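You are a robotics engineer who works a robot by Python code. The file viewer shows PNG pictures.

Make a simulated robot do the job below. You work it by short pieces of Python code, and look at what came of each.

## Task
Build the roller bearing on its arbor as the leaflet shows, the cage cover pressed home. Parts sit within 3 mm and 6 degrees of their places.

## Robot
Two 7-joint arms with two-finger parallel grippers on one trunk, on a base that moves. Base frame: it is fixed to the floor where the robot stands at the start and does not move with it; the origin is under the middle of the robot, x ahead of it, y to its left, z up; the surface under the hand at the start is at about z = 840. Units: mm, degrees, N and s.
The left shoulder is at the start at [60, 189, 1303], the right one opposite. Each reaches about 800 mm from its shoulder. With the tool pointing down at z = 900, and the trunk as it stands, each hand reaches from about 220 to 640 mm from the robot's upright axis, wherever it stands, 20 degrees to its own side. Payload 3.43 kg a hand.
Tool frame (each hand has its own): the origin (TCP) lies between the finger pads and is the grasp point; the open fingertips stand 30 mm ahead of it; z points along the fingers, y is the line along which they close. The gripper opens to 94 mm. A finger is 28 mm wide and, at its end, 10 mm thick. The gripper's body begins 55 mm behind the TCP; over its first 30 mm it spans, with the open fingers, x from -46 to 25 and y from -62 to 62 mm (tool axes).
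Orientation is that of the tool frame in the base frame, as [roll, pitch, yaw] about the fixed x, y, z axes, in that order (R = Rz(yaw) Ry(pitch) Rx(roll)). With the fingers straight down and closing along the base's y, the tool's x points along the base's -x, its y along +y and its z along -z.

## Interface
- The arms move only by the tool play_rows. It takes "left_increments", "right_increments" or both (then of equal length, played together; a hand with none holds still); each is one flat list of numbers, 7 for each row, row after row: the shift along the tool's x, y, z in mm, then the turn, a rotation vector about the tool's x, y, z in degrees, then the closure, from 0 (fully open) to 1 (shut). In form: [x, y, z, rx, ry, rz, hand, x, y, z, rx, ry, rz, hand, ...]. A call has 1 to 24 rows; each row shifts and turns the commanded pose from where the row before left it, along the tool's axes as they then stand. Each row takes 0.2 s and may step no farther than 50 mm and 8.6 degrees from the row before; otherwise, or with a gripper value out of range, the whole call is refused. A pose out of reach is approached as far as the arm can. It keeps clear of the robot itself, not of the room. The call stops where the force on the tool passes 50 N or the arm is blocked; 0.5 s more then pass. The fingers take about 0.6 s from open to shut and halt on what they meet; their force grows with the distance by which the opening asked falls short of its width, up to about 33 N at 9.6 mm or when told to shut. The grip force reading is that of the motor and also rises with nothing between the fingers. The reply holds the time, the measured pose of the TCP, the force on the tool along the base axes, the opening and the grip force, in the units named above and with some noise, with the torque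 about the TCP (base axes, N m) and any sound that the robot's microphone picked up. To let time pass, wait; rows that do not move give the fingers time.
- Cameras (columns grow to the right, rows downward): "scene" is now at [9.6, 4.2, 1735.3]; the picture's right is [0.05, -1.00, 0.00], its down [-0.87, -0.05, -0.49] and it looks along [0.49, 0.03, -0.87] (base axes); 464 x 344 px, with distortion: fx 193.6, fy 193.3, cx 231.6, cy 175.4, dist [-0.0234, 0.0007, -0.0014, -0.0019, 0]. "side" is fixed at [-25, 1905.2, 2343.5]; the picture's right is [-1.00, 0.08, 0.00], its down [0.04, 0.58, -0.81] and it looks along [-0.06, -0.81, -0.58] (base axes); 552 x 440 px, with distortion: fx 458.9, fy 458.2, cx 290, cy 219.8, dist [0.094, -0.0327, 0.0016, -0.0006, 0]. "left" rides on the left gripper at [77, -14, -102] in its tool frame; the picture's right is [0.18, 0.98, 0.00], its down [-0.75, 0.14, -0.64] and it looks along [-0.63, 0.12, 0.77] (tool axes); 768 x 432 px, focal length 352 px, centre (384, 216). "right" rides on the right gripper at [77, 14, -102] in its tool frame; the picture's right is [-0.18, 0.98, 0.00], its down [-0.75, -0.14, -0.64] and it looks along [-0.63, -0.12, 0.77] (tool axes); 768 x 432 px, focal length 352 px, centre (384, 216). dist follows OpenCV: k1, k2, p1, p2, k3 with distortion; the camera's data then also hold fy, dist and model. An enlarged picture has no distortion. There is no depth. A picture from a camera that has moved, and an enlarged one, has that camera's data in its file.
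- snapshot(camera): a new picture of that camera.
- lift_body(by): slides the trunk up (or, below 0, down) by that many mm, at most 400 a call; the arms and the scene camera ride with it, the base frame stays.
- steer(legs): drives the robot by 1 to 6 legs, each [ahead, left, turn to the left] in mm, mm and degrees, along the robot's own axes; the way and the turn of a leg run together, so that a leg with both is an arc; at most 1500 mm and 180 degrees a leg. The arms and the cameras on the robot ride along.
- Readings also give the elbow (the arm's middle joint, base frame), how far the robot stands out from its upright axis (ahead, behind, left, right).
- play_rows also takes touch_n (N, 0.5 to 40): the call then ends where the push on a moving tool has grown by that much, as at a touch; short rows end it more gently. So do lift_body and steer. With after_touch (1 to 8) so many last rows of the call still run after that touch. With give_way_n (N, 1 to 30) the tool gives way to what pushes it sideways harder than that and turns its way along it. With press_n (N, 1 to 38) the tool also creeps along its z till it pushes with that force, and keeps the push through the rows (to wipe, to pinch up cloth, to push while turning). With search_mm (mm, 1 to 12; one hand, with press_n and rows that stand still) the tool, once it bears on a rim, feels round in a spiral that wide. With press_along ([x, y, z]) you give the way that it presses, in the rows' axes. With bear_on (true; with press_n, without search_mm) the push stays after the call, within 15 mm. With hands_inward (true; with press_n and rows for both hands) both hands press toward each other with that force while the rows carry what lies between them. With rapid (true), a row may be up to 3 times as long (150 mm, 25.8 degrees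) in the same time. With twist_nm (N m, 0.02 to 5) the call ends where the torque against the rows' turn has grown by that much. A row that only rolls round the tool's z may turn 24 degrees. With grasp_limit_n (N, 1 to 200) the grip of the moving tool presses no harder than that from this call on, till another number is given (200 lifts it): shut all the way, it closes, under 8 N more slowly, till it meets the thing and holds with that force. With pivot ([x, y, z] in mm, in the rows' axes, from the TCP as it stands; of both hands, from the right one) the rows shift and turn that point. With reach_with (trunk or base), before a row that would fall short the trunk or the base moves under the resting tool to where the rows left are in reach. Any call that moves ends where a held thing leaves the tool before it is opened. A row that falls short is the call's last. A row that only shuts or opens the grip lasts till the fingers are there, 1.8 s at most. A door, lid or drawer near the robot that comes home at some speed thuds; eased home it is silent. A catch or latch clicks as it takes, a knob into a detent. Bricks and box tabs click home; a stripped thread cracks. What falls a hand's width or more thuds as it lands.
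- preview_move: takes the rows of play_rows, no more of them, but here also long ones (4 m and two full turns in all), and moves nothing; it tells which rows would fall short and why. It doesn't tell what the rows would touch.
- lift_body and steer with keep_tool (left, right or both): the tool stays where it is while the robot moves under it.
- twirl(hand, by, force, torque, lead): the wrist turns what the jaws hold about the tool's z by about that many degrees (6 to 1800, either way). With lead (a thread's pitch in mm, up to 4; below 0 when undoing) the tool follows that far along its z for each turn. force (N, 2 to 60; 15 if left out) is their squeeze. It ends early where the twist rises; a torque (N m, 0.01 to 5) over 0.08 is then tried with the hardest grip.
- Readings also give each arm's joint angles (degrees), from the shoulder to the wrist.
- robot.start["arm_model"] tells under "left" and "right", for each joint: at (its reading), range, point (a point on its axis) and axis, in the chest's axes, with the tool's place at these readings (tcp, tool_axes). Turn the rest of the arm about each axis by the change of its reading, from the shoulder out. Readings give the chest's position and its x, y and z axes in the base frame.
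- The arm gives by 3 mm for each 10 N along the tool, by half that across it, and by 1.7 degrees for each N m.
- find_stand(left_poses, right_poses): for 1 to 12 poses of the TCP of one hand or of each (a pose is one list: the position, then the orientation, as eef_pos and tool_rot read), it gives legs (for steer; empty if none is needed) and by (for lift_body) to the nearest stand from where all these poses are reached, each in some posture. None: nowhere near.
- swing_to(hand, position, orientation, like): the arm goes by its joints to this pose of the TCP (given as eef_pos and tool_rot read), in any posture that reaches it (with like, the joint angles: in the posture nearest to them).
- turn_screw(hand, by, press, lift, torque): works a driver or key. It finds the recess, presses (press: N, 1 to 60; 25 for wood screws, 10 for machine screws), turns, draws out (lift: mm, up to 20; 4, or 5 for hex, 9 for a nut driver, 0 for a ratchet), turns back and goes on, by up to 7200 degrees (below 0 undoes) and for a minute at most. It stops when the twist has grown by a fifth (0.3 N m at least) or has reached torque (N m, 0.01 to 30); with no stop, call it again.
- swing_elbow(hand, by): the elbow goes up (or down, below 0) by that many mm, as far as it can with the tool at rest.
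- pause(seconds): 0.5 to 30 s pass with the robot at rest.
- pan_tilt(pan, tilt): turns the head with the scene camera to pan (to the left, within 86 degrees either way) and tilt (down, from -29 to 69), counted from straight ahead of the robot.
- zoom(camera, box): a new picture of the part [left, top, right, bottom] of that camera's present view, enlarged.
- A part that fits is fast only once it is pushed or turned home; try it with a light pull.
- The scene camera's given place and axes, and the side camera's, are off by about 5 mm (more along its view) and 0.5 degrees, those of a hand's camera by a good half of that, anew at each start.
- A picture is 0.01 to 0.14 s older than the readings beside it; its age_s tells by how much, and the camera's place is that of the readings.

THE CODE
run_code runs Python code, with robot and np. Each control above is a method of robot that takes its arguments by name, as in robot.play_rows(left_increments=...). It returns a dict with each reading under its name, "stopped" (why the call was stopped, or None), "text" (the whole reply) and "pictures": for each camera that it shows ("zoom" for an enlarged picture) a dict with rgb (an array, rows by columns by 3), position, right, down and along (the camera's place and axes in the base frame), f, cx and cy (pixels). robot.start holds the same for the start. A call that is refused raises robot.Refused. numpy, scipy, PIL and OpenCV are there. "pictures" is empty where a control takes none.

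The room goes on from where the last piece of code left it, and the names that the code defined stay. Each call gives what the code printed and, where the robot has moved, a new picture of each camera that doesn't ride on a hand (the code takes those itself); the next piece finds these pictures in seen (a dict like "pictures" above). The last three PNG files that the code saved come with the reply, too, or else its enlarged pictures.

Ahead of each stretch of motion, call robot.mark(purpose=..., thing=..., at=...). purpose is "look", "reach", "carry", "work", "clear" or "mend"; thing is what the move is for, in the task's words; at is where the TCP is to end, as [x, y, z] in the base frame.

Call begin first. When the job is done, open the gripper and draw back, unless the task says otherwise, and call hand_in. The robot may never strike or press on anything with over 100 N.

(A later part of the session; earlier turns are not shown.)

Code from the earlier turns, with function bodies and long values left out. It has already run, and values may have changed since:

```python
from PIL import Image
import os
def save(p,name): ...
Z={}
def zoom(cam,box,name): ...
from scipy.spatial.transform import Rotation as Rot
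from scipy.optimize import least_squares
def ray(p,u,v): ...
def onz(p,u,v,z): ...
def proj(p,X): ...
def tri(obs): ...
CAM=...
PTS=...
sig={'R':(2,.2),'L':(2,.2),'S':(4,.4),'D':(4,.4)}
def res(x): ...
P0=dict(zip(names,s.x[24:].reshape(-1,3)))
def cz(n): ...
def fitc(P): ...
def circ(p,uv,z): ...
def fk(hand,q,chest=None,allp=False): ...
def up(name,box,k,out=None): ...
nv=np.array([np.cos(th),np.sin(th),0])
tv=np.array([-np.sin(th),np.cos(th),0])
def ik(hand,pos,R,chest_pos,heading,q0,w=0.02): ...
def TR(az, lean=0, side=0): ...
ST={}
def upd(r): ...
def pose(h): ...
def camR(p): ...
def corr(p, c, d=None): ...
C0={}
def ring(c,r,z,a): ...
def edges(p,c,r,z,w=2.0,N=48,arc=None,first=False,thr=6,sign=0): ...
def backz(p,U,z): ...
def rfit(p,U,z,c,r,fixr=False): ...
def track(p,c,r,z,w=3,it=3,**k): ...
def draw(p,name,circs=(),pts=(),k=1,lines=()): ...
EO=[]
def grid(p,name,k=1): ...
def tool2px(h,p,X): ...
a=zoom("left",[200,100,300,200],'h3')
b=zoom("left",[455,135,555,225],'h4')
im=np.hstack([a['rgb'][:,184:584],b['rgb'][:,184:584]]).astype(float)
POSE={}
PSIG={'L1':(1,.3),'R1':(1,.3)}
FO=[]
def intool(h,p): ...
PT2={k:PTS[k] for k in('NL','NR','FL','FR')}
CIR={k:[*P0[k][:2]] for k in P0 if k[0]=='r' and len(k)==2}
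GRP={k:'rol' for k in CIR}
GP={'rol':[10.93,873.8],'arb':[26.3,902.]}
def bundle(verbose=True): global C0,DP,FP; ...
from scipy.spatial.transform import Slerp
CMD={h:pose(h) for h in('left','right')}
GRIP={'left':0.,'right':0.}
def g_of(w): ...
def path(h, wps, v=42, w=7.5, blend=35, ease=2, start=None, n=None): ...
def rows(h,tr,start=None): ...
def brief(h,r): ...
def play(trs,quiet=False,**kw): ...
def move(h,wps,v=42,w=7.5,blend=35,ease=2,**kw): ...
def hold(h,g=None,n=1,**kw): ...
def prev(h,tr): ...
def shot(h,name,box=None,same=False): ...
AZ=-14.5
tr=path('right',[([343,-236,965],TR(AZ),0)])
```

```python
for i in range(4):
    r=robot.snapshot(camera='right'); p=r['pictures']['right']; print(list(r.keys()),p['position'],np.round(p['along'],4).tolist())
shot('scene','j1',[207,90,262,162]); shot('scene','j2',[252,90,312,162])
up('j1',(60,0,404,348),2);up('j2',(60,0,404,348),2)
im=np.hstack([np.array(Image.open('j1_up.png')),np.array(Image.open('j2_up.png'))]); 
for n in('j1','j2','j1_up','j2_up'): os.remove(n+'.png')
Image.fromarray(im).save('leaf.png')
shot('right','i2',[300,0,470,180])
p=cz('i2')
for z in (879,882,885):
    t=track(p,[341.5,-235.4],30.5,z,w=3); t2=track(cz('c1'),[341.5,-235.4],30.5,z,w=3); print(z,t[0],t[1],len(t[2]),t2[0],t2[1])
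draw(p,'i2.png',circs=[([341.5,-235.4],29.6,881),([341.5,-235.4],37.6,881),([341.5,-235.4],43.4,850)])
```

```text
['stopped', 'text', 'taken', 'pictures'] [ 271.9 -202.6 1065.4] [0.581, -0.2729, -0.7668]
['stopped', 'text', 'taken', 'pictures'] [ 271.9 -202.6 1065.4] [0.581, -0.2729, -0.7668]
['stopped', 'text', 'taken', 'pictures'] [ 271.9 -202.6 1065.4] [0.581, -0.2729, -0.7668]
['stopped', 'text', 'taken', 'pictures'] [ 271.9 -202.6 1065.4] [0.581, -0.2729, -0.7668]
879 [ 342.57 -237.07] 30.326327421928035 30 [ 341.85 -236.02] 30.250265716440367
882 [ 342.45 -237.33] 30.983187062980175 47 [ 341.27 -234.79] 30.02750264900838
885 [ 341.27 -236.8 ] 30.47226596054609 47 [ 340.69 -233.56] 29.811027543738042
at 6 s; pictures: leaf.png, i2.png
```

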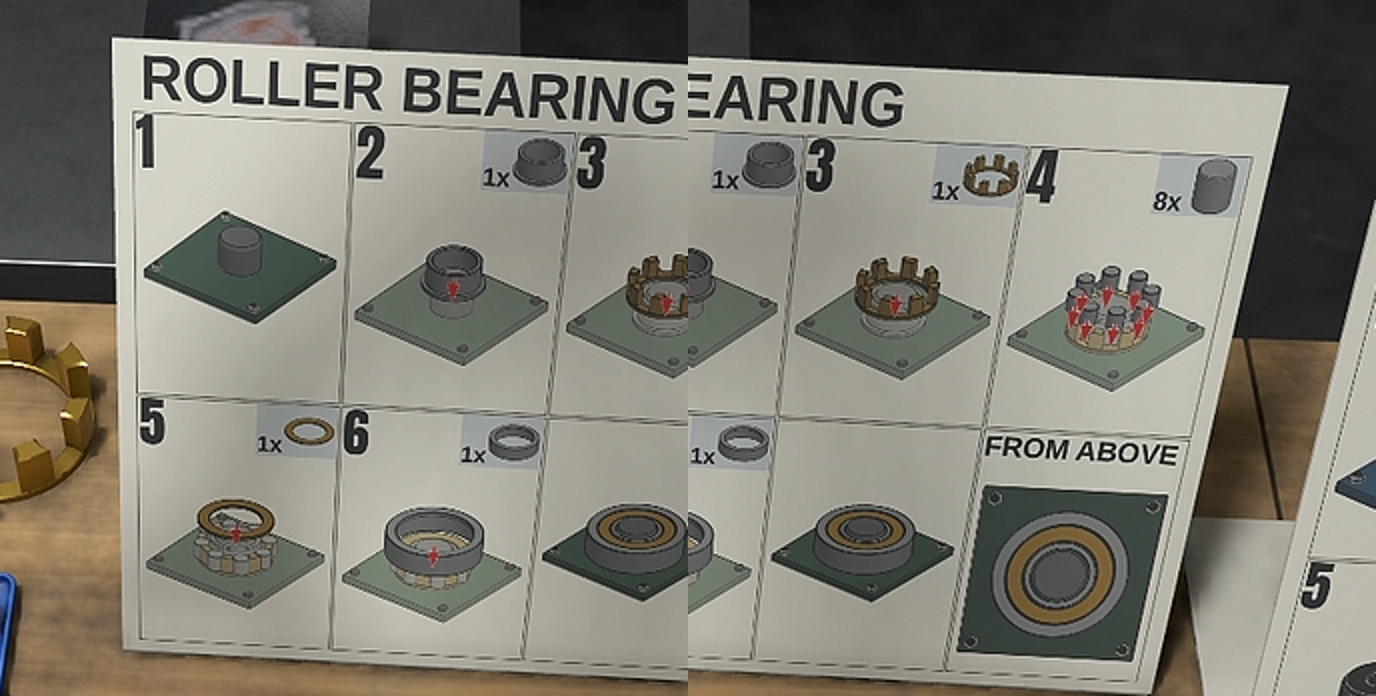

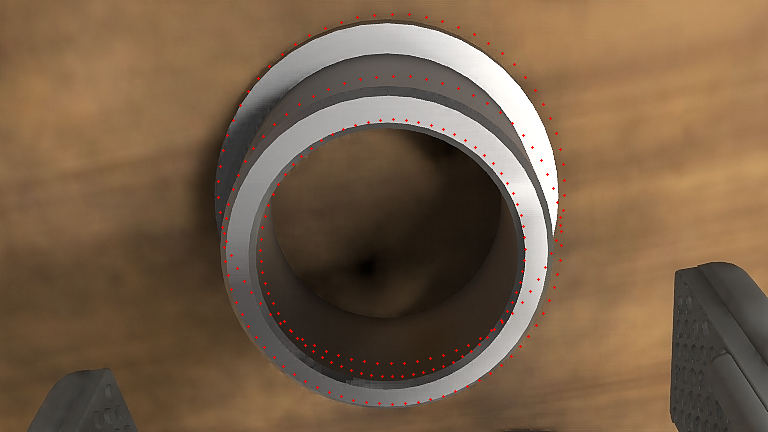

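```python
np.set_printoptions(precision=4)
for h,n in(('right','R0'),('left','L0')):
    pos=np.array(robot.start[h+'_eef_pos']);R=Rot.from_euler('xyz',robot.start[h+'_tool_rot'],degrees=True).as_matrix()
    print(R.T@(Z[n]['position']-pos),(R.T@camR(Z[n])).T.ravel())
q=intool('right',Z['i1']); print(q['position'],camR(q).T.ravel())
for f in FO[::4]: print(f[1]['position'],camR(f[1]).T.ravel())
np.set_printoptions(precision=2)
def mount(h):
    s=1 if h=='right' else -1; a=np.radians(10.65)*s; t=np.radians(39.9)
    al=np.array([-np.sin(t)*np.cos(a),-np.sin(t)*np.sin(a),np.cos(t)]); ri=np.array([-np.sin(a),np.cos(a),0]); return np.array([77,14.45*s,-102.]),np.array([ri,np.cross(al,ri),al]).T
def toolof(n):
    h={'L':'left','R':'right'}[CAM[n]]; m,M=mount(h); R=camR(Z[n])@M.T; U,_,Vt=np.linalg.svd(R); R=U@Vt
    return np.array(Z[n]['position'])-R@m,R
def nomtool(h,p):
    m,M=mount(h); q=dict(p); q['position']=m; q['right'],q['down'],q['along']=M.T; return q
def ct(n):
    h={'L':'left','R':'right'}[CAM[n]]; return corr(nomtool(h,Z[n]),C0[CAM[n]])
print(mount('right')[1].T.ravel().round(4).tolist(), toolof('i1'))
FO=[(c,nomtool({'R':'right','L':'left'}[c],q),sx,sy,u,v,w) for c,q,sx,sy,u,v,w in FO]
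# inner ring: edge of the top face at the bore chamfer
for n in('i2','c1'):
    for z in (879,):
        t=track(cz(n),[342.3,-236.8],31.2,z,w=1.2,sign=1); print(n,t[0],t[1],len(t[2])); draw(Z[n],'o_'+n+'.png',pts=t[2])
```

```text
[  77.6755   15.2    -100.4646] [-0.1848  0.9828 -0.0004 -0.7539 -0.142  -0.6414 -0.6304 -0.1181  0.7672]
[  78.6509  -16.137  -102.4629] [ 0.1861  0.9825 -0.0017 -0.7533  0.1415 -0.6421 -0.6307  0.1209  0.7665]
[  77.5545   15.4463 -101.8919] [-0.184   0.983  -0.0012 -0.7527 -0.1418 -0.643  -0.6322 -0.1174  0.7659]
[  77.5678   14.308  -100.8899] [-0.1824  0.9833 -0.0011 -0.7537 -0.1405 -0.6421 -0.6314 -0.1161  0.7667]
[ 79.1218 -15.0461 -99.8621] [ 0.1856  0.9826  0.0018 -0.7525  0.1434 -0.6427 -0.6319  0.1179  0.7661]
[-0.1848, 0.9828, 0.0, -0.754, -0.1418, -0.6414, -0.6304, -0.1185, 0.7672] (array([ 342.87, -235.91,  963.44]), array([[-0.97,  0.25,  0.  ],
       [ 0.25,  0.97, -0.  ],
       [-0.  , -0.  , -1.  ]]))
i2 [ 342.53 -237.14] 30.325756836904095 31
c1 [ 342.18 -237.2 ] 31.36028640003754 29
at 6 s; pictures: o_i2.png, o_c1.png
```

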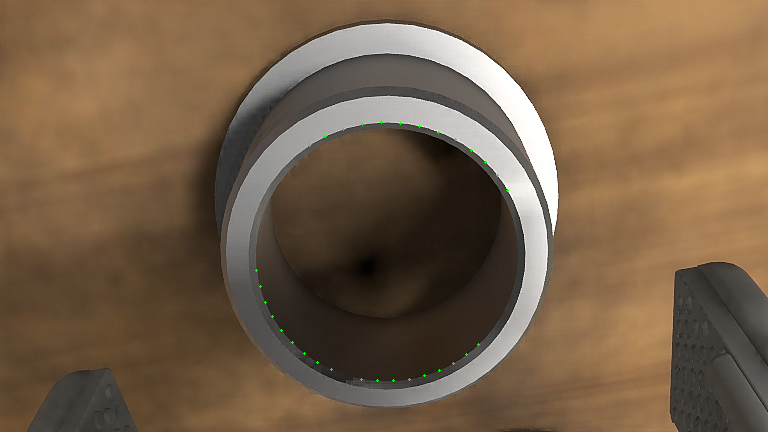

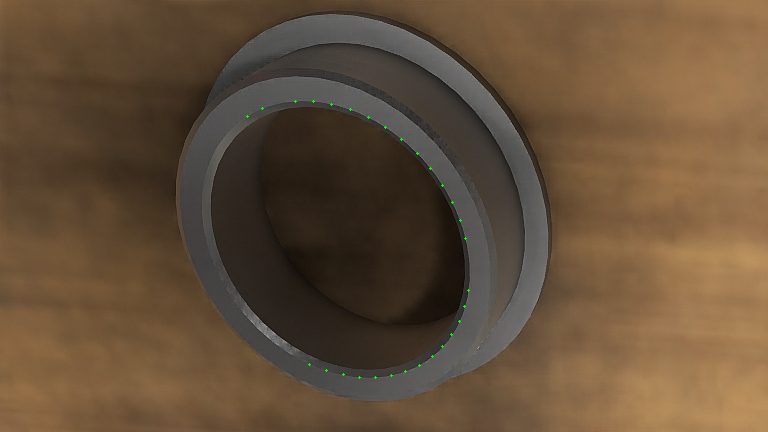

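```python
def auto(n,uv,z,w=0.8,**k):
    p=cz(n); c,d,_=circ(p,uv,z); t=track(p,c,d/2,z,w=w,**k); return t
t1=auto('i2',[(226,255),(388,96),(549,230),(385,405),(270,140),(500,138)],879,sign=-1)
t2=auto('c1',[(182,195),(300,76),(400,112),(488,270),(385,400),(250,340)],879,sign=-1)
t3=auto('i2',[(218,180),(388,23),(557,200),(290,55),(490,58)],850,arc=(80,250))
t4=auto('c1',[(215,82),(330,14),(450,60),(548,230),(500,350)],850,arc=(60,230))
for t in(t1,t2,t3,t4): print(t[0],t[1],len(t[2]))
draw(Z['i2'],'o_i2.png',pts=list(t1[2])+list(t3[2])); draw(Z['c1'],'o_c1.png',pts=list(t2[2])+list(t4[2]))
print(Z['i2']['f'],Z['c1']['f'])
```

```text
[ 343.62 -237.88] 36.528184368797035 42
[ 342.38 -237.38] 36.54942772221468 28
[ 342.54 -237.33] 43.34992406389776 47
[ 341.54 -235.87] 43.5330563687254 47
843.9 1599.0
at 6 s; pictures: o_i2.png, o_c1.png
```

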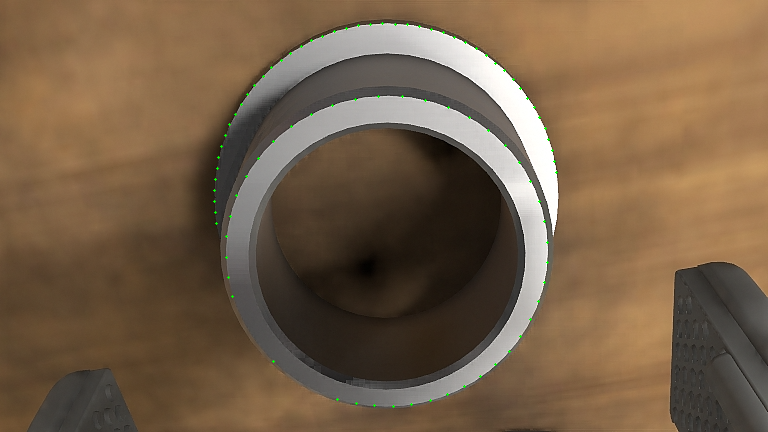

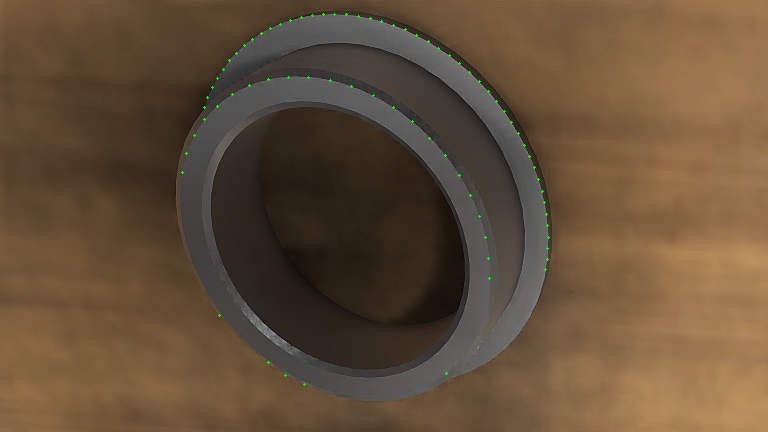

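```python
import inspect
EO=[(n,k,GRP[k],U) for n,k,U in EO]
def bundle(verbose=True):
    global C0,FP,DP
    cams=['R','L','S','D']; pk=list(PT2); ck=list(CIR); gk=list(GP)
    poses=sorted({POSE[e[0]] for e in EO}|{POSE[o[0]] for k in pk for o in PT2[k]})
    x0=np.r_[np.concatenate([C0[c] for c in cams]),FP,np.concatenate([P0[k] for k in pk]),np.concatenate([CIR[k] for k in ck]),np.concatenate([GP[k] for k in gk]),np.zeros(6*len(poses))]
    def un(x):
        i=0;C={}
        for c in cams: C[c]=x[i:i+6];i+=6
        F=x[i:i+3];i+=3;P={}
        for k in pk: P[k]=x[i:i+3];i+=3
        CI={}
        for k in ck: CI[k]=x[i:i+2];i+=2
        G={}
        for k in gk: G[k]=x[i:i+2];i+=2
        D={}
        for k in poses: D[k]=x[i:i+6];i+=6
        return C,F,P,CI,G,D
    def res(x):
        C,F,P,CI,G,D=un(x); out=[]; cache={}
        def pc(n):
            if n not in cache: cache[n]=corr(Z[n],C[CAM[n]],D[POSE[n]])
            return cache[n]
        for k in pk:
            for n,u,v in PT2[k]: out.append((proj(pc(n),P[k])[0]-[u,v])/1.0)
        for n,k,g,U in EO:
            r,z=G[g]; out.append((np.linalg.norm(backz(pc(n),U,z)[:,:2]-CI[k],axis=1)-r)/0.4)
        for c,q,sx,sy,u,v,w in FO: out.append((proj(corr(q,C[c]),[sx*F[1],sy*(w/2+F[0]),F[2]])[0]-[u,v])/3)
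        out.append((F-[0,14,30])/[2,.7,.7])
        for c in cams: out+= [C[c][:3]/sig[c][0],C[c][3:]/sig[c][1]]
        for k in poses:
            a,b=PSIG.get(k,(.4,.05)); out+=[D[k][:3]/a,D[k][3:]/b]
        zb=np.array([P[k][2] for k in('NL','NR','FL','FR')]); out.append((zb-zb.mean())/.2)
        return np.concatenate(out)
    s=least_squares(res,x0,loss='soft_l1',x_scale='jac',max_nfev=30)
    C0,FP,P,CI,G,DP=un(s.x); P0.update(P); CIR.update(CI); GP.update(G)
    if verbose:
        print('cost',s.cost,len(s.fun)); print(C0); print('finger',FP); print(P); print(CI); print(G); print(DP)
CIR['inn']=[342.5,-237.3]; GP['itop']=[36.5,879.]; GP['ifl']=[43.4,849.]
EO+=[('i2','inn','itop',t1[2]),('c1','inn','itop',t2[2]),('i2','inn','ifl',t3[2]),('c1','inn','ifl',t4[2])]
PT2['NR']=PT2['NR']+[('i1',706,10)]
bundle()
```

```text
cost 152.26811296377076 1477
{'R': array([-2.58, -1.22,  1.21,  0.3 ,  0.03,  0.03]), 'L': array([-0.14, -0.92,  2.47,  0.04,  0.24,  0.04]), 'S': array([ 2.66, -0.82, -1.89,  0.24,  0.45,  0.02]), 'D': array([-0.35, -0.24,  1.21, -0.17,  0.07,  0.03])}
finger [ 1.09 14.18 29.6 ]
{'NL': array([410.1 ,  87.53, 859.46]), 'NR': array([369.97, -70.56, 859.4 ]), 'FL': array([568.26,  47.43, 859.41]), 'FR': array([ 527.73, -111.2 ,  859.37])}
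{'r1': array([606.87, 170.32]), 'r2': array([646.43, 167.9 ]), 'r3': array([652.53, 212.13]), 'r4': array([692.76, 203.09]), 'r5': array([693.5 , 138.51]), 'r6': array([726.04, 186.85]), 'r7': array([766.64, 159.94]), 'r8': array([745.41, 119.18]), 'arb': array([468.56, -11.84]), 'inn': array([ 342.83, -237.5 ])}
{'rol': array([ 10.95, 872.36]), 'arb': array([ 26.25, 900.3 ]), 'itop': array([ 36.52, 878.87]), 'ifl': array([ 44.  , 846.19])}
{'D0': array([ 0.  , -0.01, -0.  ,  0.  ,  0.  , -0.  ]), 'L0': array([ 0.35,  0.2 , -0.67,  0.02,  0.01,  0.01]), 'L1': array([-0.24,  1.4 , -1.09, -0.34, -0.09, -0.07]), 'L2': array([-0.3 ,  0.11,  0.4 ,  0.01, -0.  ,  0.01]), 'R0': array([ 0.35, -0.07,  0.08, -0.  , -0.08,  0.01]), 'R1': array([ 0.45,  0.1 , -0.56,  0.12, -0.21, -0.12]), 'R2': array([-0.25, -0.8 , -0.03, -0.  ,  0.1 , -0.04]), 'R6.0': array([-0.11,  0.03,  0.21,  0.  ,  0.  ,  0.01]), 'S0': array([-0.  , -0.02,  0.02, -0.  , -0.  , -0.  ])}
at 6 s; pictures: none, as the robot has not moved
```

```python
robot.mark(purpose="reach",thing="inner ring",at=[342.8,-237.5,884])
r=move('right',[([342.9,-237.4,885.5],None,0)],v=30)
r=hold('right',1.0)
shot('right','k1')
```

```text
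right t 7.4 pos [ 341.8 -237.8  908.6] err [-1.1 -0.4 23.1] [0.51 0.38 0.2 ] F [-0.2, -0.4, -0.5] M [-0.02, 0.01, 0.0] w 94.1 gf 0.0 q [15.1, 24.5, 46.5, 116.8, -2.3, -7.3, -12.9] stop stopped in row 5 (right hand): the force on the tool passed its limit at 72 N (the readings are from after the stop); the commanded pose is now the measured one
    ["right joints allow a turn about the tool's z of: [350.0, -320.0]", 'stops so far: 1, the hardest at 72 N', 'stopped in row 5 (right hand): the force on the tool passed its limit at 72 N (the readings are from after the stop); the commanded pose is now the measured one']
right t 8.4 pos [ 342.3 -238.   908.5] err [ 0.5 -0.2 -0.1] [-0.29  0.07 -0.3 ] F [-0.2, -0.4, 0.9] M [0.0, -0.01, 0.01] w 0.0 gf 24.3 q [14.9, 24.2, 46.7, 116.8, 0.6, -7.1, -15.5] stop None
    ['left_mean force: [-0.12, -0.03, -0.06]', 'right_mean force: [-0.01, 0.09, 0.11]', "right joints allow a turn about the tool's z of: [350.0, -320.0]", 'stops so far: 1, the hardest at 72 N']
at 8 s; hardest force stop 72 N; pictures: scene, side, k1.png
```

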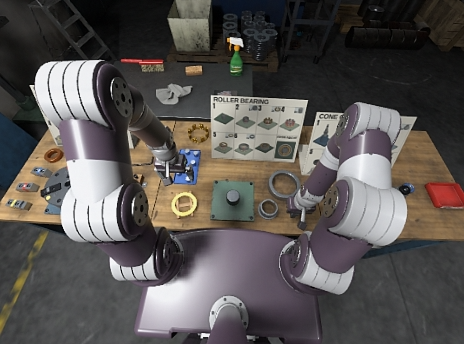

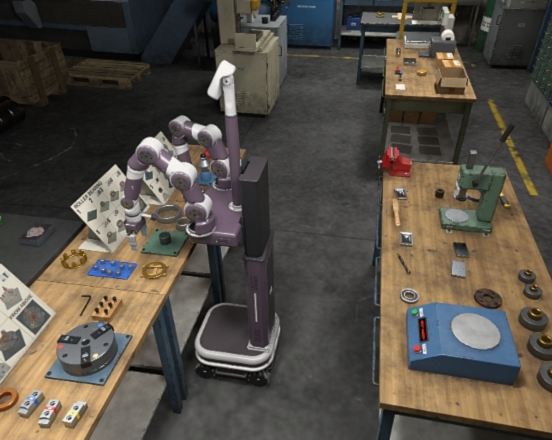

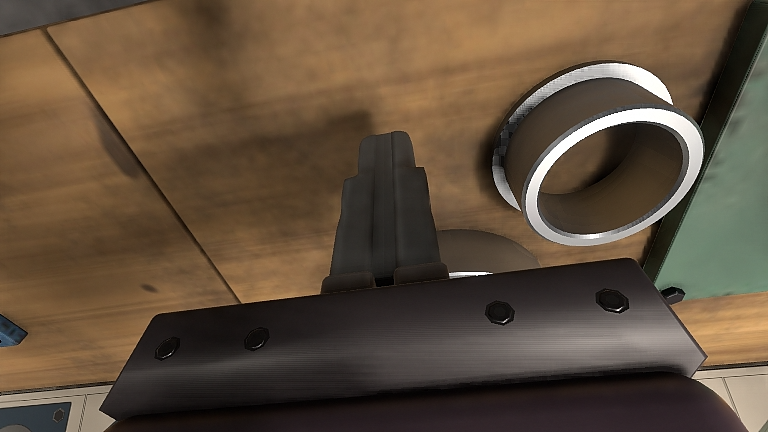

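```python
shot('right','k2',[470,45,730,260])
t1=auto('k2',[(352,290),(470,135),(600,140),(620,200),(545,340),(420,400)],878.9,w=1.5,sign=-1) if False else None
p=cz('k1'); print(circ(p,[(524,205),(560,140),(630,108),(702,145),(670,215),(590,245)],878.9))
shot('scene','k3',[170,112,320,232])
```

```text
(array([ 393.37, -153.13]), np.float64(74.32774998651973), np.float64(0.8919751814635296))
at 8 s; pictures: k2.png, k3.png
```

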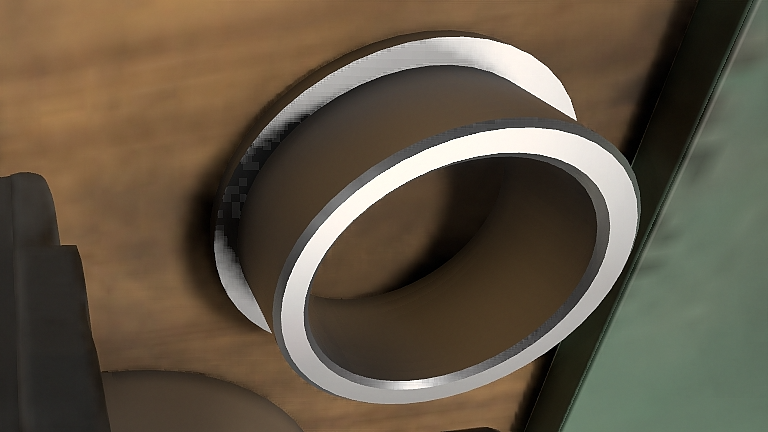

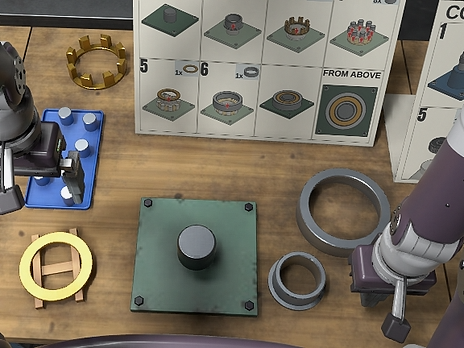

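```python
t1=auto('k2',[(281,310),(350,200),(520,128),(637,210),(560,335),(400,403)],878.9,w=1.2,sign=-1); print(t1[0],t1[1],len(t1[2]))
ic=t1[0]
robot.mark(purpose="mend",thing="inner ring",at=[ic[0],ic[1],925])
p0=CMD['right'][0]
r=move('right',[(p0+[3,5,24],None,0.7),([ic[0]-4,ic[1]-6,932],None,0),([ic[0],ic[1],922],TR(AZ),0)],v=30,blend=12)
shot('right','m1')
t=track(cz('m1'),ic,36.5,878.9,w=2,sign=-1); print(t[0],t[1],len(t[2]),toolof('m1')[0],ST['right_width'])
```

```text
[ 393.26 -153.35] 36.374225026499424 48
right t 10.1 pos [ 394.  -154.9  921.6] err [ 0.74 -1.55 -0.4 ] [-0.19  0.05 -0.1 ] F [0.5, 0.1, -0.4] M [0.03, 0.03, -0.02] w 94.1 gf 0.1 q [-8.5, 24.0, 42.7, 115.8, 1.2, -2.6, 7.4] stop None
    ["right joints allow a turn about the tool's z of: [320.0, -180.0]", 'stops so far: 1, the hardest at 72 N']
[ 393.79 -152.81] 36.2937268900499 44 [ 394.07 -153.6   921.2 ] 94.1
at 10 s; pictures: scene, side, m1.png
```

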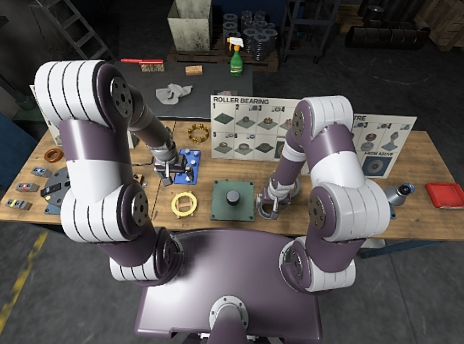

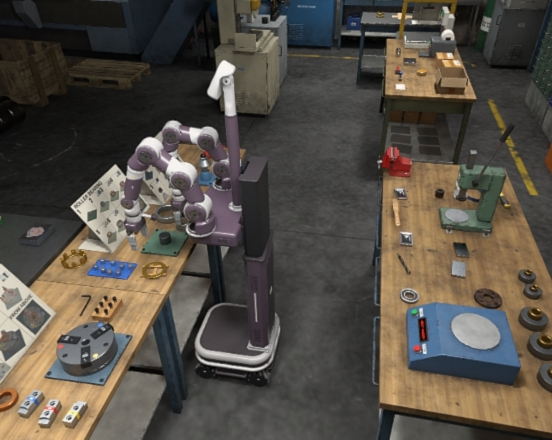

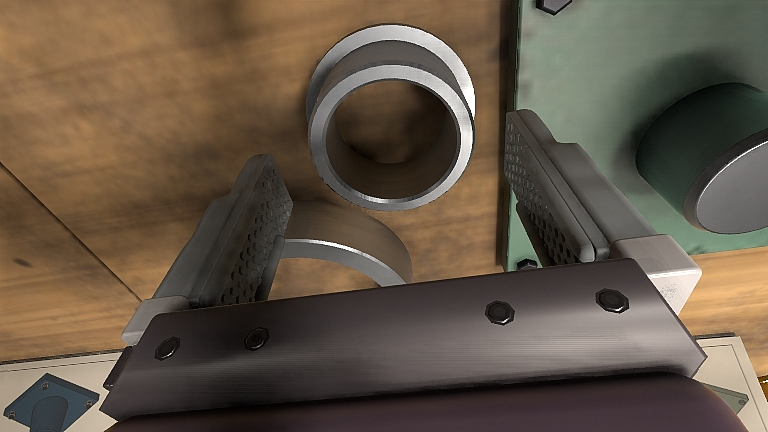

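```python
robot.mark(purpose="reach",thing="inner ring",at=[393.5,-153,888])
r=move('right',[([393.2,-152.8,888.5],None,0)],v=12,ease=0,touch_n=8)
if not r['stopped']:
    r=hold('right',1.0)
shot('right','m2')
```

```text
right t 11.8 pos [ 392.9 -151.7  888.3] err [-0.3  1.1 -0.2] [-0.19  0.05  0.  ] F [-0.9, 0.2, 0.0] M [0.01, 0.02, -0.02] w 94.1 gf 0.2 q [-8.9, 30.3, 45.4, 111.0, 0.7, -6.7, 8.2] stop None
    ["right joints allow a turn about the tool's z of: [320.0, -180.0]", 'stops so far: 1, the hardest at 72 N']
right t 12.8 pos [ 393.4 -151.7  888.8] err [0.2 1.1 0.3] [-0.17  0.15  0.  ] F [0.5, -0.2, -0.4] M [0.05, 0.02, -0.03] w 75.5 gf 33.1 q [-8.9, 30.3, 45.3, 110.9, 1.1, -6.4, 7.9] stop None
    ['left_mean force: [0.01, -0.06, 0.11]', 'right_mean force: [-0.22, -0.28, 0.76]', "right joints allow a turn about the tool's z of: [320.0, -180.0]", 'stops so far: 1, the hardest at 72 N']
at 13 s; pictures: scene, side, m2.png
```

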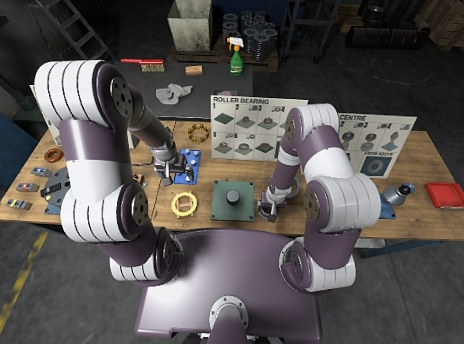

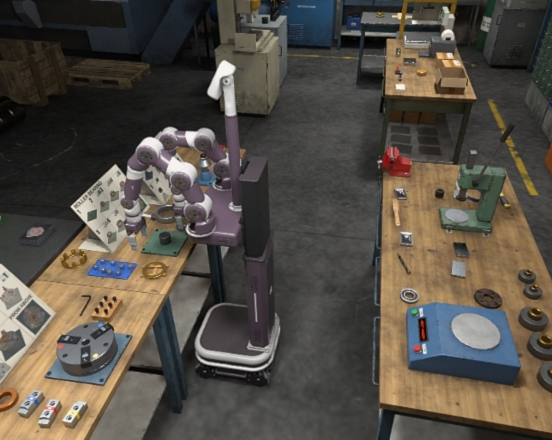

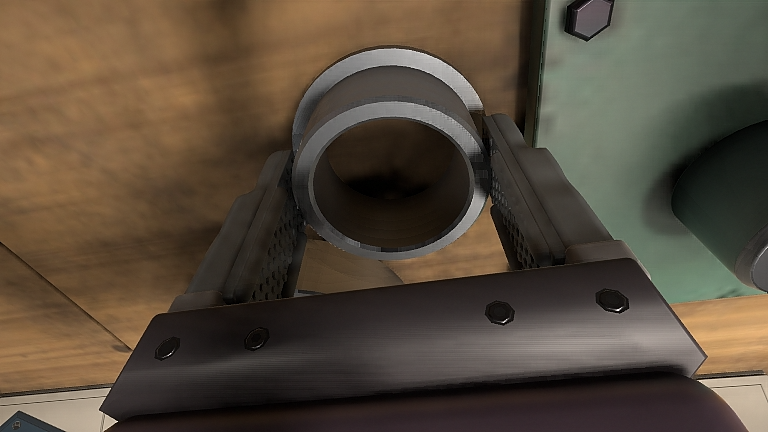

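```python
t=track(cz('m2'),[393.5,-152],36.5,878.9,w=2,sign=-1); tp,tR=toolof('m2'); off=tR.T@(np.r_[t[0],878.9]-tp); print(t[0],t[1],len(t[2]),tp,'ring top in tool',off)
A=CIR['arb'].copy(); R0_=TR(AZ); tgt=np.r_[A,0]-R0_@np.r_[off[:2],0]
robot.mark(purpose="carry",thing="inner ring",at=[tgt[0],tgt[1],900])
p0=CMD['right'][0]
r=move('right',[([p0[0]+4,p0[1]+6,968],None),([tgt[0]-3,tgt[1]-6,966],None),([tgt[0],tgt[1],957],None)],v=35,blend=30)
shot('right','m3')
```

```text
[ 395.4  -152.94] 37.46847900998214 23 [ 394.96 -152.33  888.61] ring top in tool [-0.58 -0.46  9.71]
right t 14.4 pos [ 417.5 -107.5  965.5] err [-50.62 -96.25   8.5 ] [-0.1   0.03  0.  ] F [0.2, 0.1, -5.7] M [-0.03, 0.01, 0.02] w 75.4 gf 33.0 q [-19.0, 34.1, 17.4, 128.6, 5.5, -0.1, 13.5] stop None
    ['right hand out of reach, approached as far as the arm can: row 5 (row 5: joint 4 at its end (1 is at the shoulder); short by 38.0 mm and 0.0 degrees)', "right joints allow a turn about the tool's z of: [310.0, -200.0]", 'stops so far: 1, the hardest at 72 N']
at 14 s; pictures: scene, side, m3.png
```

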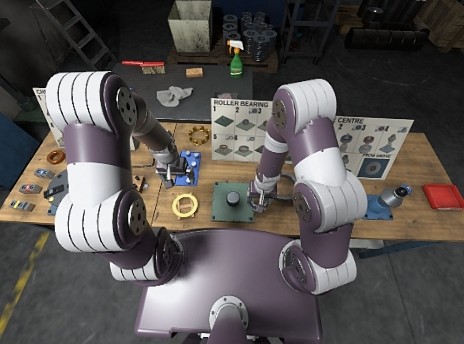

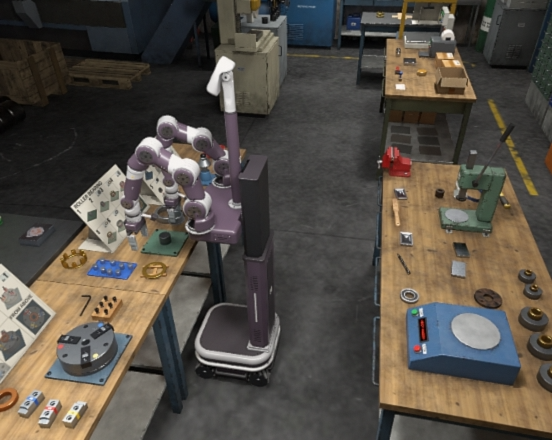

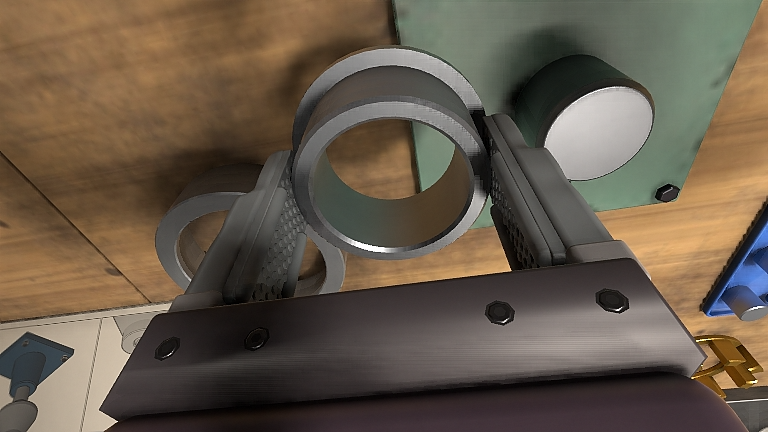

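```python
print(r['text'])
CMD['right']=(toolof('m3')[0],TR(AZ))
tr=path('right',[([tgt[0]-3,tgt[1]-6,966],None),([tgt[0],tgt[1],957],None)],v=35,blend=30)
print(prev('right',tr))
print(robot.preview_move(right_increments=rows('right',[(np.r_[tgt[:2],957],TR(AZ),1.0)]))['text'])
ch=np.array(ST['chest position'])
for z in (957,900): print(ik('right',np.r_[tgt[:2],z],TR(AZ),ch,-14.5,np.array(ST['right_joint angles'])))
```

```text
clock: 14.4
left_eef_pos: [533.4, 189.2, 1041.1]
left_tool_rot: [-180.0, -0.1, 165.5]
left_wrist_force: [0.3, 0.1, -0.5]
left_ft_torque: [-0.03, 0.0, -0.01]
left_width: 93.9
left_finger_force: 0.1
left_joint angles: [5.0, 10.0, 33.7, 114.8, 0.0, 21.5, -5.0]
left_elbow: [403.6, 212.1, 1486.0]
right_eef_pos: [417.5, -107.5, 965.5]
right_tool_rot: [-179.9, 0.0, 165.5]
right_wrist_force: [0.2, 0.1, -5.7]
right_ft_torque: [-0.03, 0.01, 0.02]
right_width: 75.4
right_finger_force: 33.0
right_joint angles: [-19.0, 34.1, 17.4, 128.6, 5.5, -0.1, 13.5]
right_elbow: [385.4, -108.9, 1443.8]
right hand out of reach, approached as far as the arm can: row 5 (row 5: joint 4 at its end (1 is at the shoulder); short by 38.0 mm and 0.0 degrees)
right joints allow a turn about the tool's z of: [310.0, -200.0]
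trunk travel left (down, up): [-796.0, 194.0]
robot x, y, heading: [136.2, 65.2, -14.5]
stands out: [400.0, 251.0, 277.0, 271.0]
chest position: [139.0, 69.3, 1239.6]
chest axes: [[0.9682, -0.25, -0.0014], [0.25, 0.9682, -0.0006], [0.0015, 0.0003, 1.0]]
head pan, tilt: [3.0, 60.6]
stops so far: 1, the hardest at 72 N
every row is in reach
every row is in reach
(array([-34.66,  42.38,  12.21, 114.74,   0.12,  10.73,  34.54]), np.float64(0.013734124736878782))
(array([-34.66,  51.74,  14.21, 109.33,   0.31,   4.78,  34.36]), np.float64(0.02713875506798569))
at 14 s; pictures: scene, side
```

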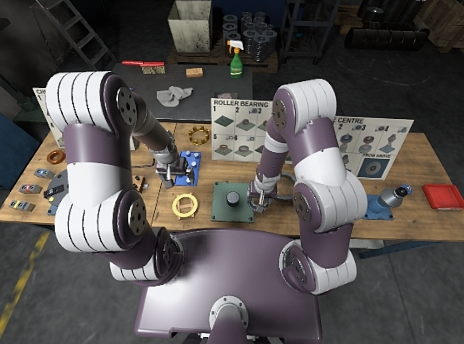

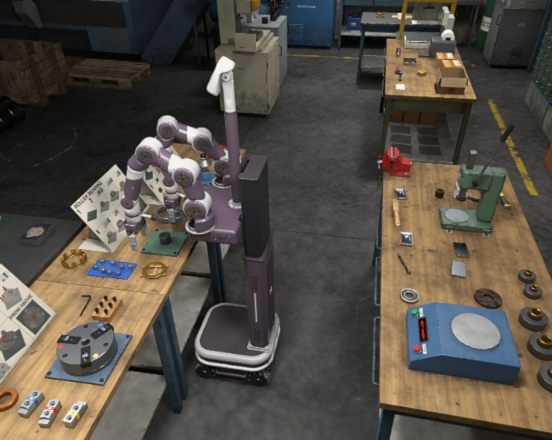

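```python
class Halt(Exception): pass
def tnow(h):
    p=robot.snapshot(camera=h)['pictures'][h]; m,M=mount(h); R=camR(p)@M.T; U,_,Vt=np.linalg.svd(R); R=U@Vt
    return np.array(p['position'])-R@m,R
def play(trs,quiet=False,check=True,**kw):
    N=max(len(t) for t in trs.values()); trs={h:t+[t[-1]]*(N-len(t)) for h,t in trs.items()}
    for i in range(0,N,24):
        a={h+'_increments':rows(h,t[i:i+24]) for h,t in trs.items()}
        if check:
            tx=robot.preview_move(**a)['text']
            if 'every row is in reach' not in tx: raise Halt(tx)
        r=upd(robot.play_rows(**a,**kw)); r['short']='out of reach' in r['text']
        for h,t in trs.items():
            e=t[i:i+24][-1]; CMD[h]=(e[0],e[1]); GRIP[h]=e[2]
        if r['stopped'] or r['short']: break
    for h in trs:
        if not quiet or r['stopped'] or r['short']: brief(h,r)
        if r['stopped'] or r['short']: CMD[h]=tnow(h)
    if r['short'] or (r['stopped'] and not(set(kw)&{'touch_n','press_n'})): raise Halt('stopped or short')
    return r
def brief(h,r):
    pos,R=pose(h); e=pos-CMD[h][0]; ea=np.degrees(Rot.from_matrix(R@CMD[h][1].T).as_rotvec())
    print(h,'t',ST['clock'],'pos',pos,'err',e,ea,'F',ST[h+'_wrist_force'],'M',ST[h+'_ft_torque'],'w',ST[h+'_width'],'gf',ST[h+'_finger_force'],'q',ST[h+'_joint angles'])
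    extra=[l for l in r['text'].split('\n') if l.split(':')[0] not in robot.start and 'joints allow' not in l and 'stops so far' not in l]
    if extra: print('   ',extra)
r=move('right',[([tgt[0]-3,tgt[1]-6,966],None),([tgt[0],tgt[1],957],None)],v=35,blend=30)
shot('right','m4'); print(toolof('m4')[0],tgt)
```

```text
right t 17.2 pos [469.5 -12.5 956.7] err [ 1.38 -1.25 -0.3 ] [-0.19  0.05  0.  ] F [-0.5, -0.3, -6.2] M [-0.02, -0.03, 0.01] w 75.4 gf 33.2 q [-34.6, 46.6, 4.7, 119.0, -0.9, 9.7, 35.6]
[469.57 -10.85 958.72] [468.12 -11.25   0.  ]
at 17 s; pictures: scene, side, m4.png
```

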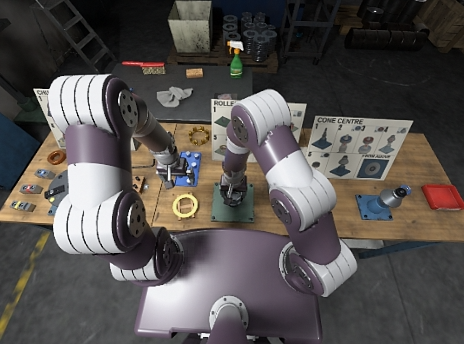

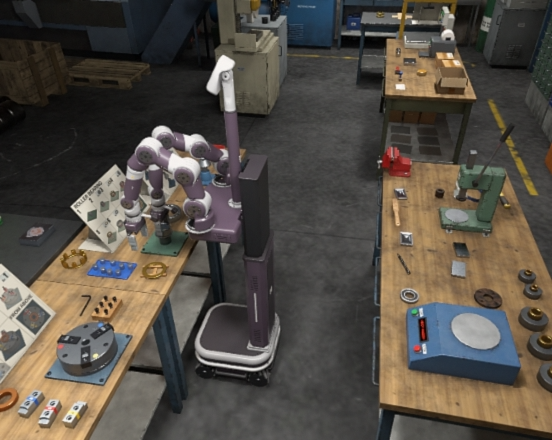

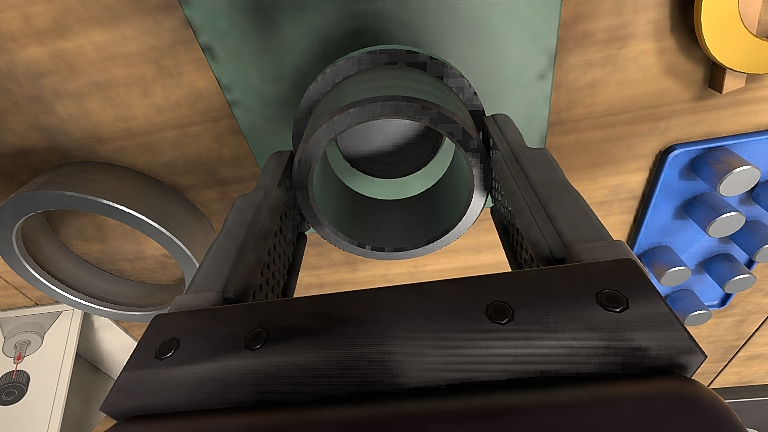

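```python
shot('right','m5',[280,35,500,265]); p=cz('m5'); tp,tR=toolof('m5')
zt=tp[2]-9.7
ta=track(p,A,26.25,900.3+(tp[2]-957.3),w=2.5,arc=(-75,45)); print('arbor',ta[0],ta[1],len(ta[2]), rfit(p,ta[2],900.3+(tp[2]-957.3),A,26.25,True)[0])
tb=track(p,tp[:2],36.5,zt,w=1.5,arc=(110,225)); print('top',tb[0],tb[1],len(tb[2]),rfit(p,tb[2],zt,A,36.5,True)[0])
tc=track(p,tp[:2],29.9,zt-36.5,w=2.5,arc=(-75,45)); print('bore bottom',tc[0],tc[1],len(tc[2]))
td=track(p,tp[:2],43.9,zt-32.7,w=2.5,arc=(110,225)); print('flange',td[0],td[1],len(td[2]))
q=dict(p); q['rgb']=255*(p['rgb']/255.)**.6
draw(q,'m5.png',pts=list(ta[2])+list(tb[2])+list(tc[2])+list(td[2]),k=2)
```

```text
arbor [468.91 -10.92] 26.68600117715947 48 [469.4  -11.03]
top [470.23 -11.  ] 37.849626348636164 39 [468.92 -10.39]
bore bottom [470.96 -11.37] 30.059650186792634 48
flange [468.62 -10.37] 42.769876736776986 31
at 17 s; pictures: m5.png
```

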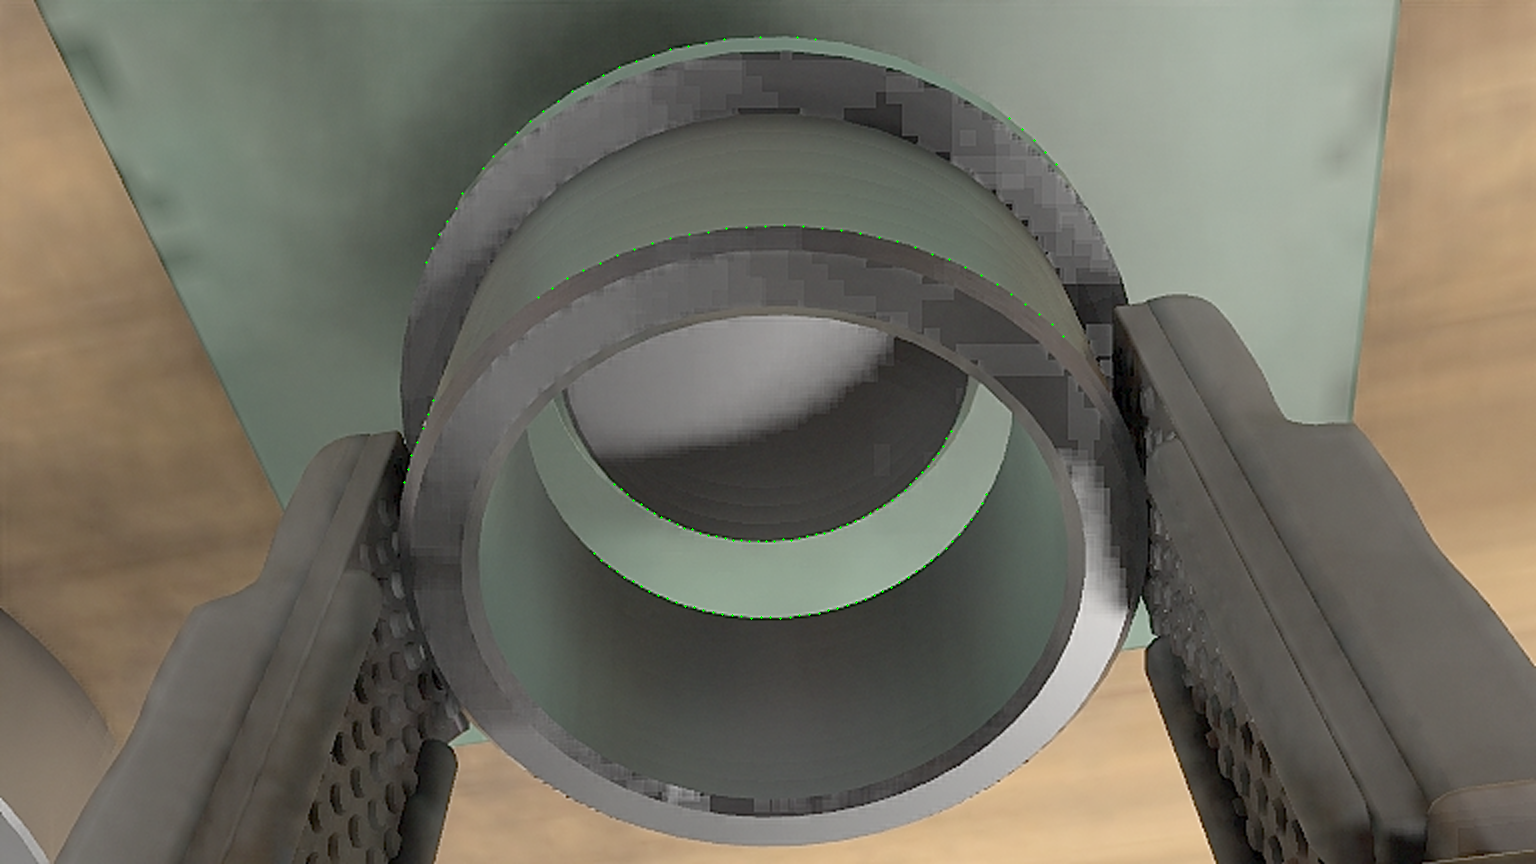

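```python
p0=CMD['right'][0]+[-0.8,0.1,0]
r=move('right',[([p0[0],p0[1],950],None),([p0[0],p0[1],896],None)],v=5,ease=0,blend=2,touch_n=10)
shot('right','m6'); print(toolof('m6')[0])
```

```text
right t 20.5 pos [469.3 -11.3 902.5] err [ 1.98 -0.15  6.5 ] [-0.22 -0.05 -0.1 ] F [-0.2, -0.2, -0.3] M [0.1, -0.3, 0.01] w 75.4 gf 32.5 q [-34.5, 55.2, 7.8, 113.2, -2.3, 3.8, 36.9]
    ["stopped in row 13 (right hand): the force on the tool changed by as much as was asked; the commanded pose now lies on the row's line, as far along as the tool got"]
[469.44 -12.05 901.37]
at 21 s; pictures: scene, side, m6.png
```

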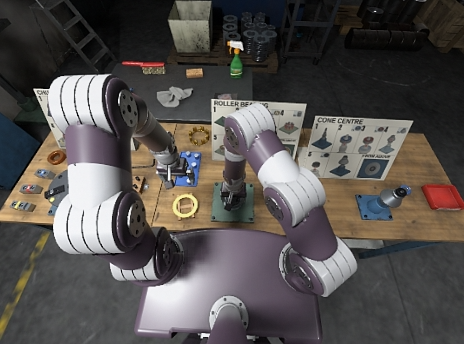

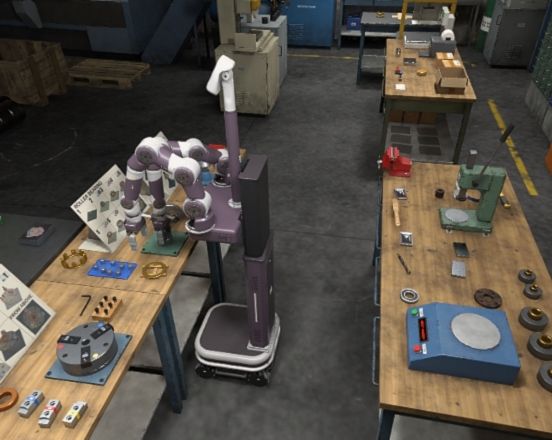

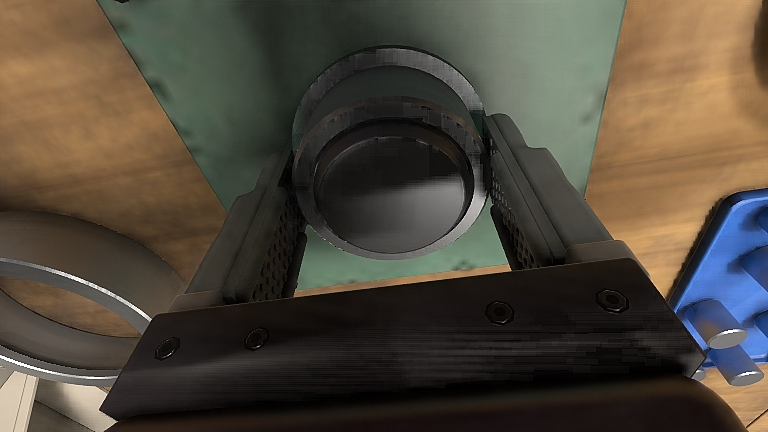

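```python
def W(n,t,z): return n*nv+t*tv+np.array([0,0,z])
def NT(p): return np.array([p[0]*nv[0]+p[1]*nv[1],p[0]*tv[0]+p[1]*tv[1]])
def u2(a): return np.array([np.cos(np.radians(a)),np.sin(np.radians(a)),0])
# fresh look at the cage before moving
shot('scene','n1',[184,120,214,146]); 
CMD['right']=(np.array([469,-11.7,902.]),TR(AZ))
park=W(430,-130,1075)
robot.mark(purpose="clear",thing="inner ring",at=list(park))
r=hold('right',0.0)
p0=CMD['right'][0]
trR=path('right',[(p0+[0,0,62],None,0),(park,TR(22),g_of(36))],v=40,blend=25)
cg=np.array([884.5,92,0]); RC=TR(-27,15)
tip=cg+55.5*u2(153)+[0,0,851]; pre=tip-30*RC[:,2]-75*RC[:,2]
CMD['left']=(np.array([533.7,188.6,1041.3]),TR(AZ))
trL=path('left',[(pre+[-40,18,35],TR(-25,13),g_of(34)),(pre,RC,g_of(32))],v=40)
print(len(trR),len(trL),pre)
robot.mark(purpose="reach",thing="cage",at=list(tip-30*RC[:,2]))
r=play({'right':trR,'left':trL})
shot('left','n2'); shot('right','n3')
```

```text
right t 21.9 pos [469.  -11.7 902.9] err [0.  0.  0.9] [-0.19  0.05 -0.1 ] F [0.2, -0.4, -0.3] M [0.0, -0.01, -0.03] w 94.1 gf 0.0 q [-34.5, 55.1, 7.7, 113.2, -2.2, 3.9, 36.7]
    ['left_mean force: [0.13, 0.27, -0.65]', 'right_mean force: [-0.17, -0.03, -1.46]']
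10 10 [810.84 129.53 952.42]
right t 25.0 pos [ 384.  -231.7 1075.1] err [-0.16  1.15  0.1 ] [-0.33 -0.24 -0.4 ] F [0.3, 0.1, 0.6] M [0.02, -0.01, 0.02] w 35.7 gf 0.1 q [9.2, 16.3, 3.3, 140.6, -0.3, 19.5, -45.1]
left t 25.0 pos [809.3 127.9 953.9] err [-1.54 -1.63  1.48] [0.   0.22 0.07] F [0.1, 0.2, -0.3] M [-0.01, 0.01, -0.05] w 33.0 gf 0.1 q [5.3, 60.3, 18.3, 53.1, 8.0, 34.3, -23.9]
at 25 s; pictures: scene, side, n1.png, n2.png, n3.png
```

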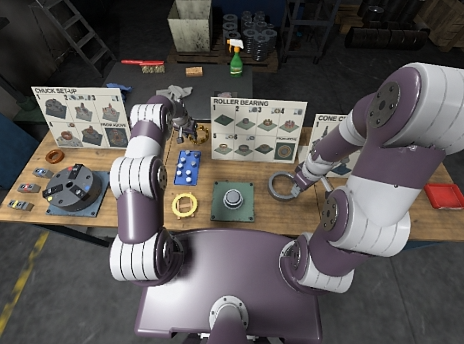

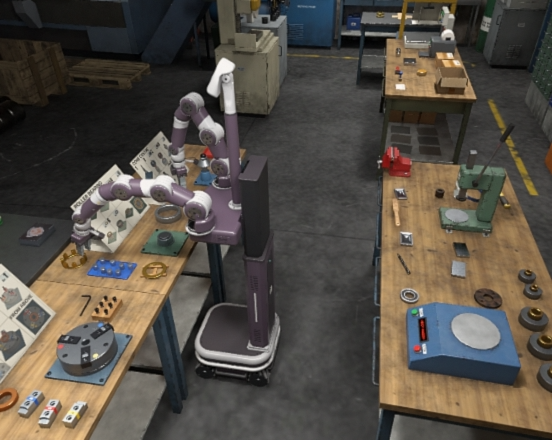

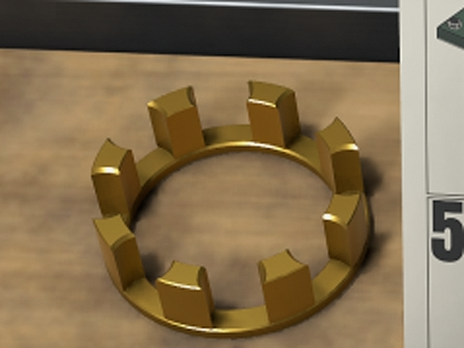

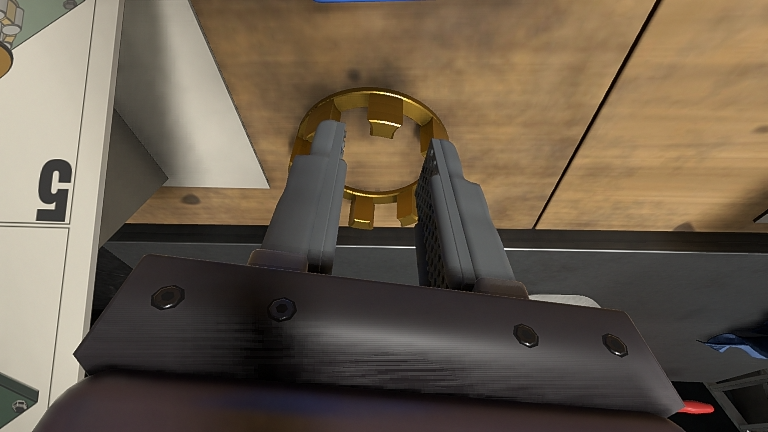

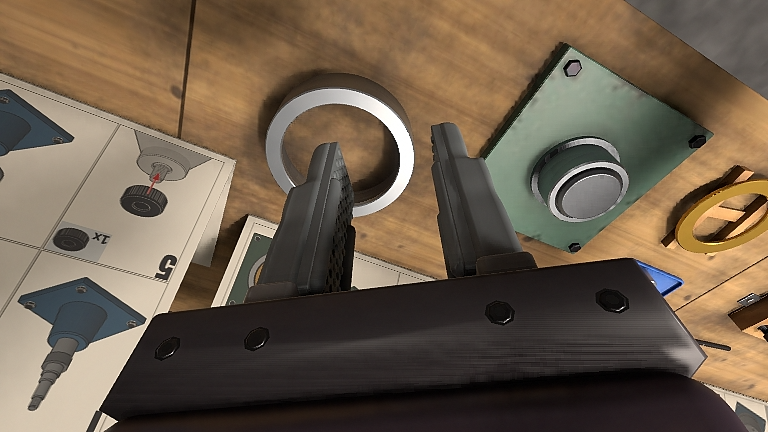

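```python
shot('left','n4',[280,75,470,240]); shot('right','n5',[510,115,650,240]); shot('left','n6',[340,80,430,150])
```

```text
at 25 s; pictures: n4.png, n5.png, n6.png
```

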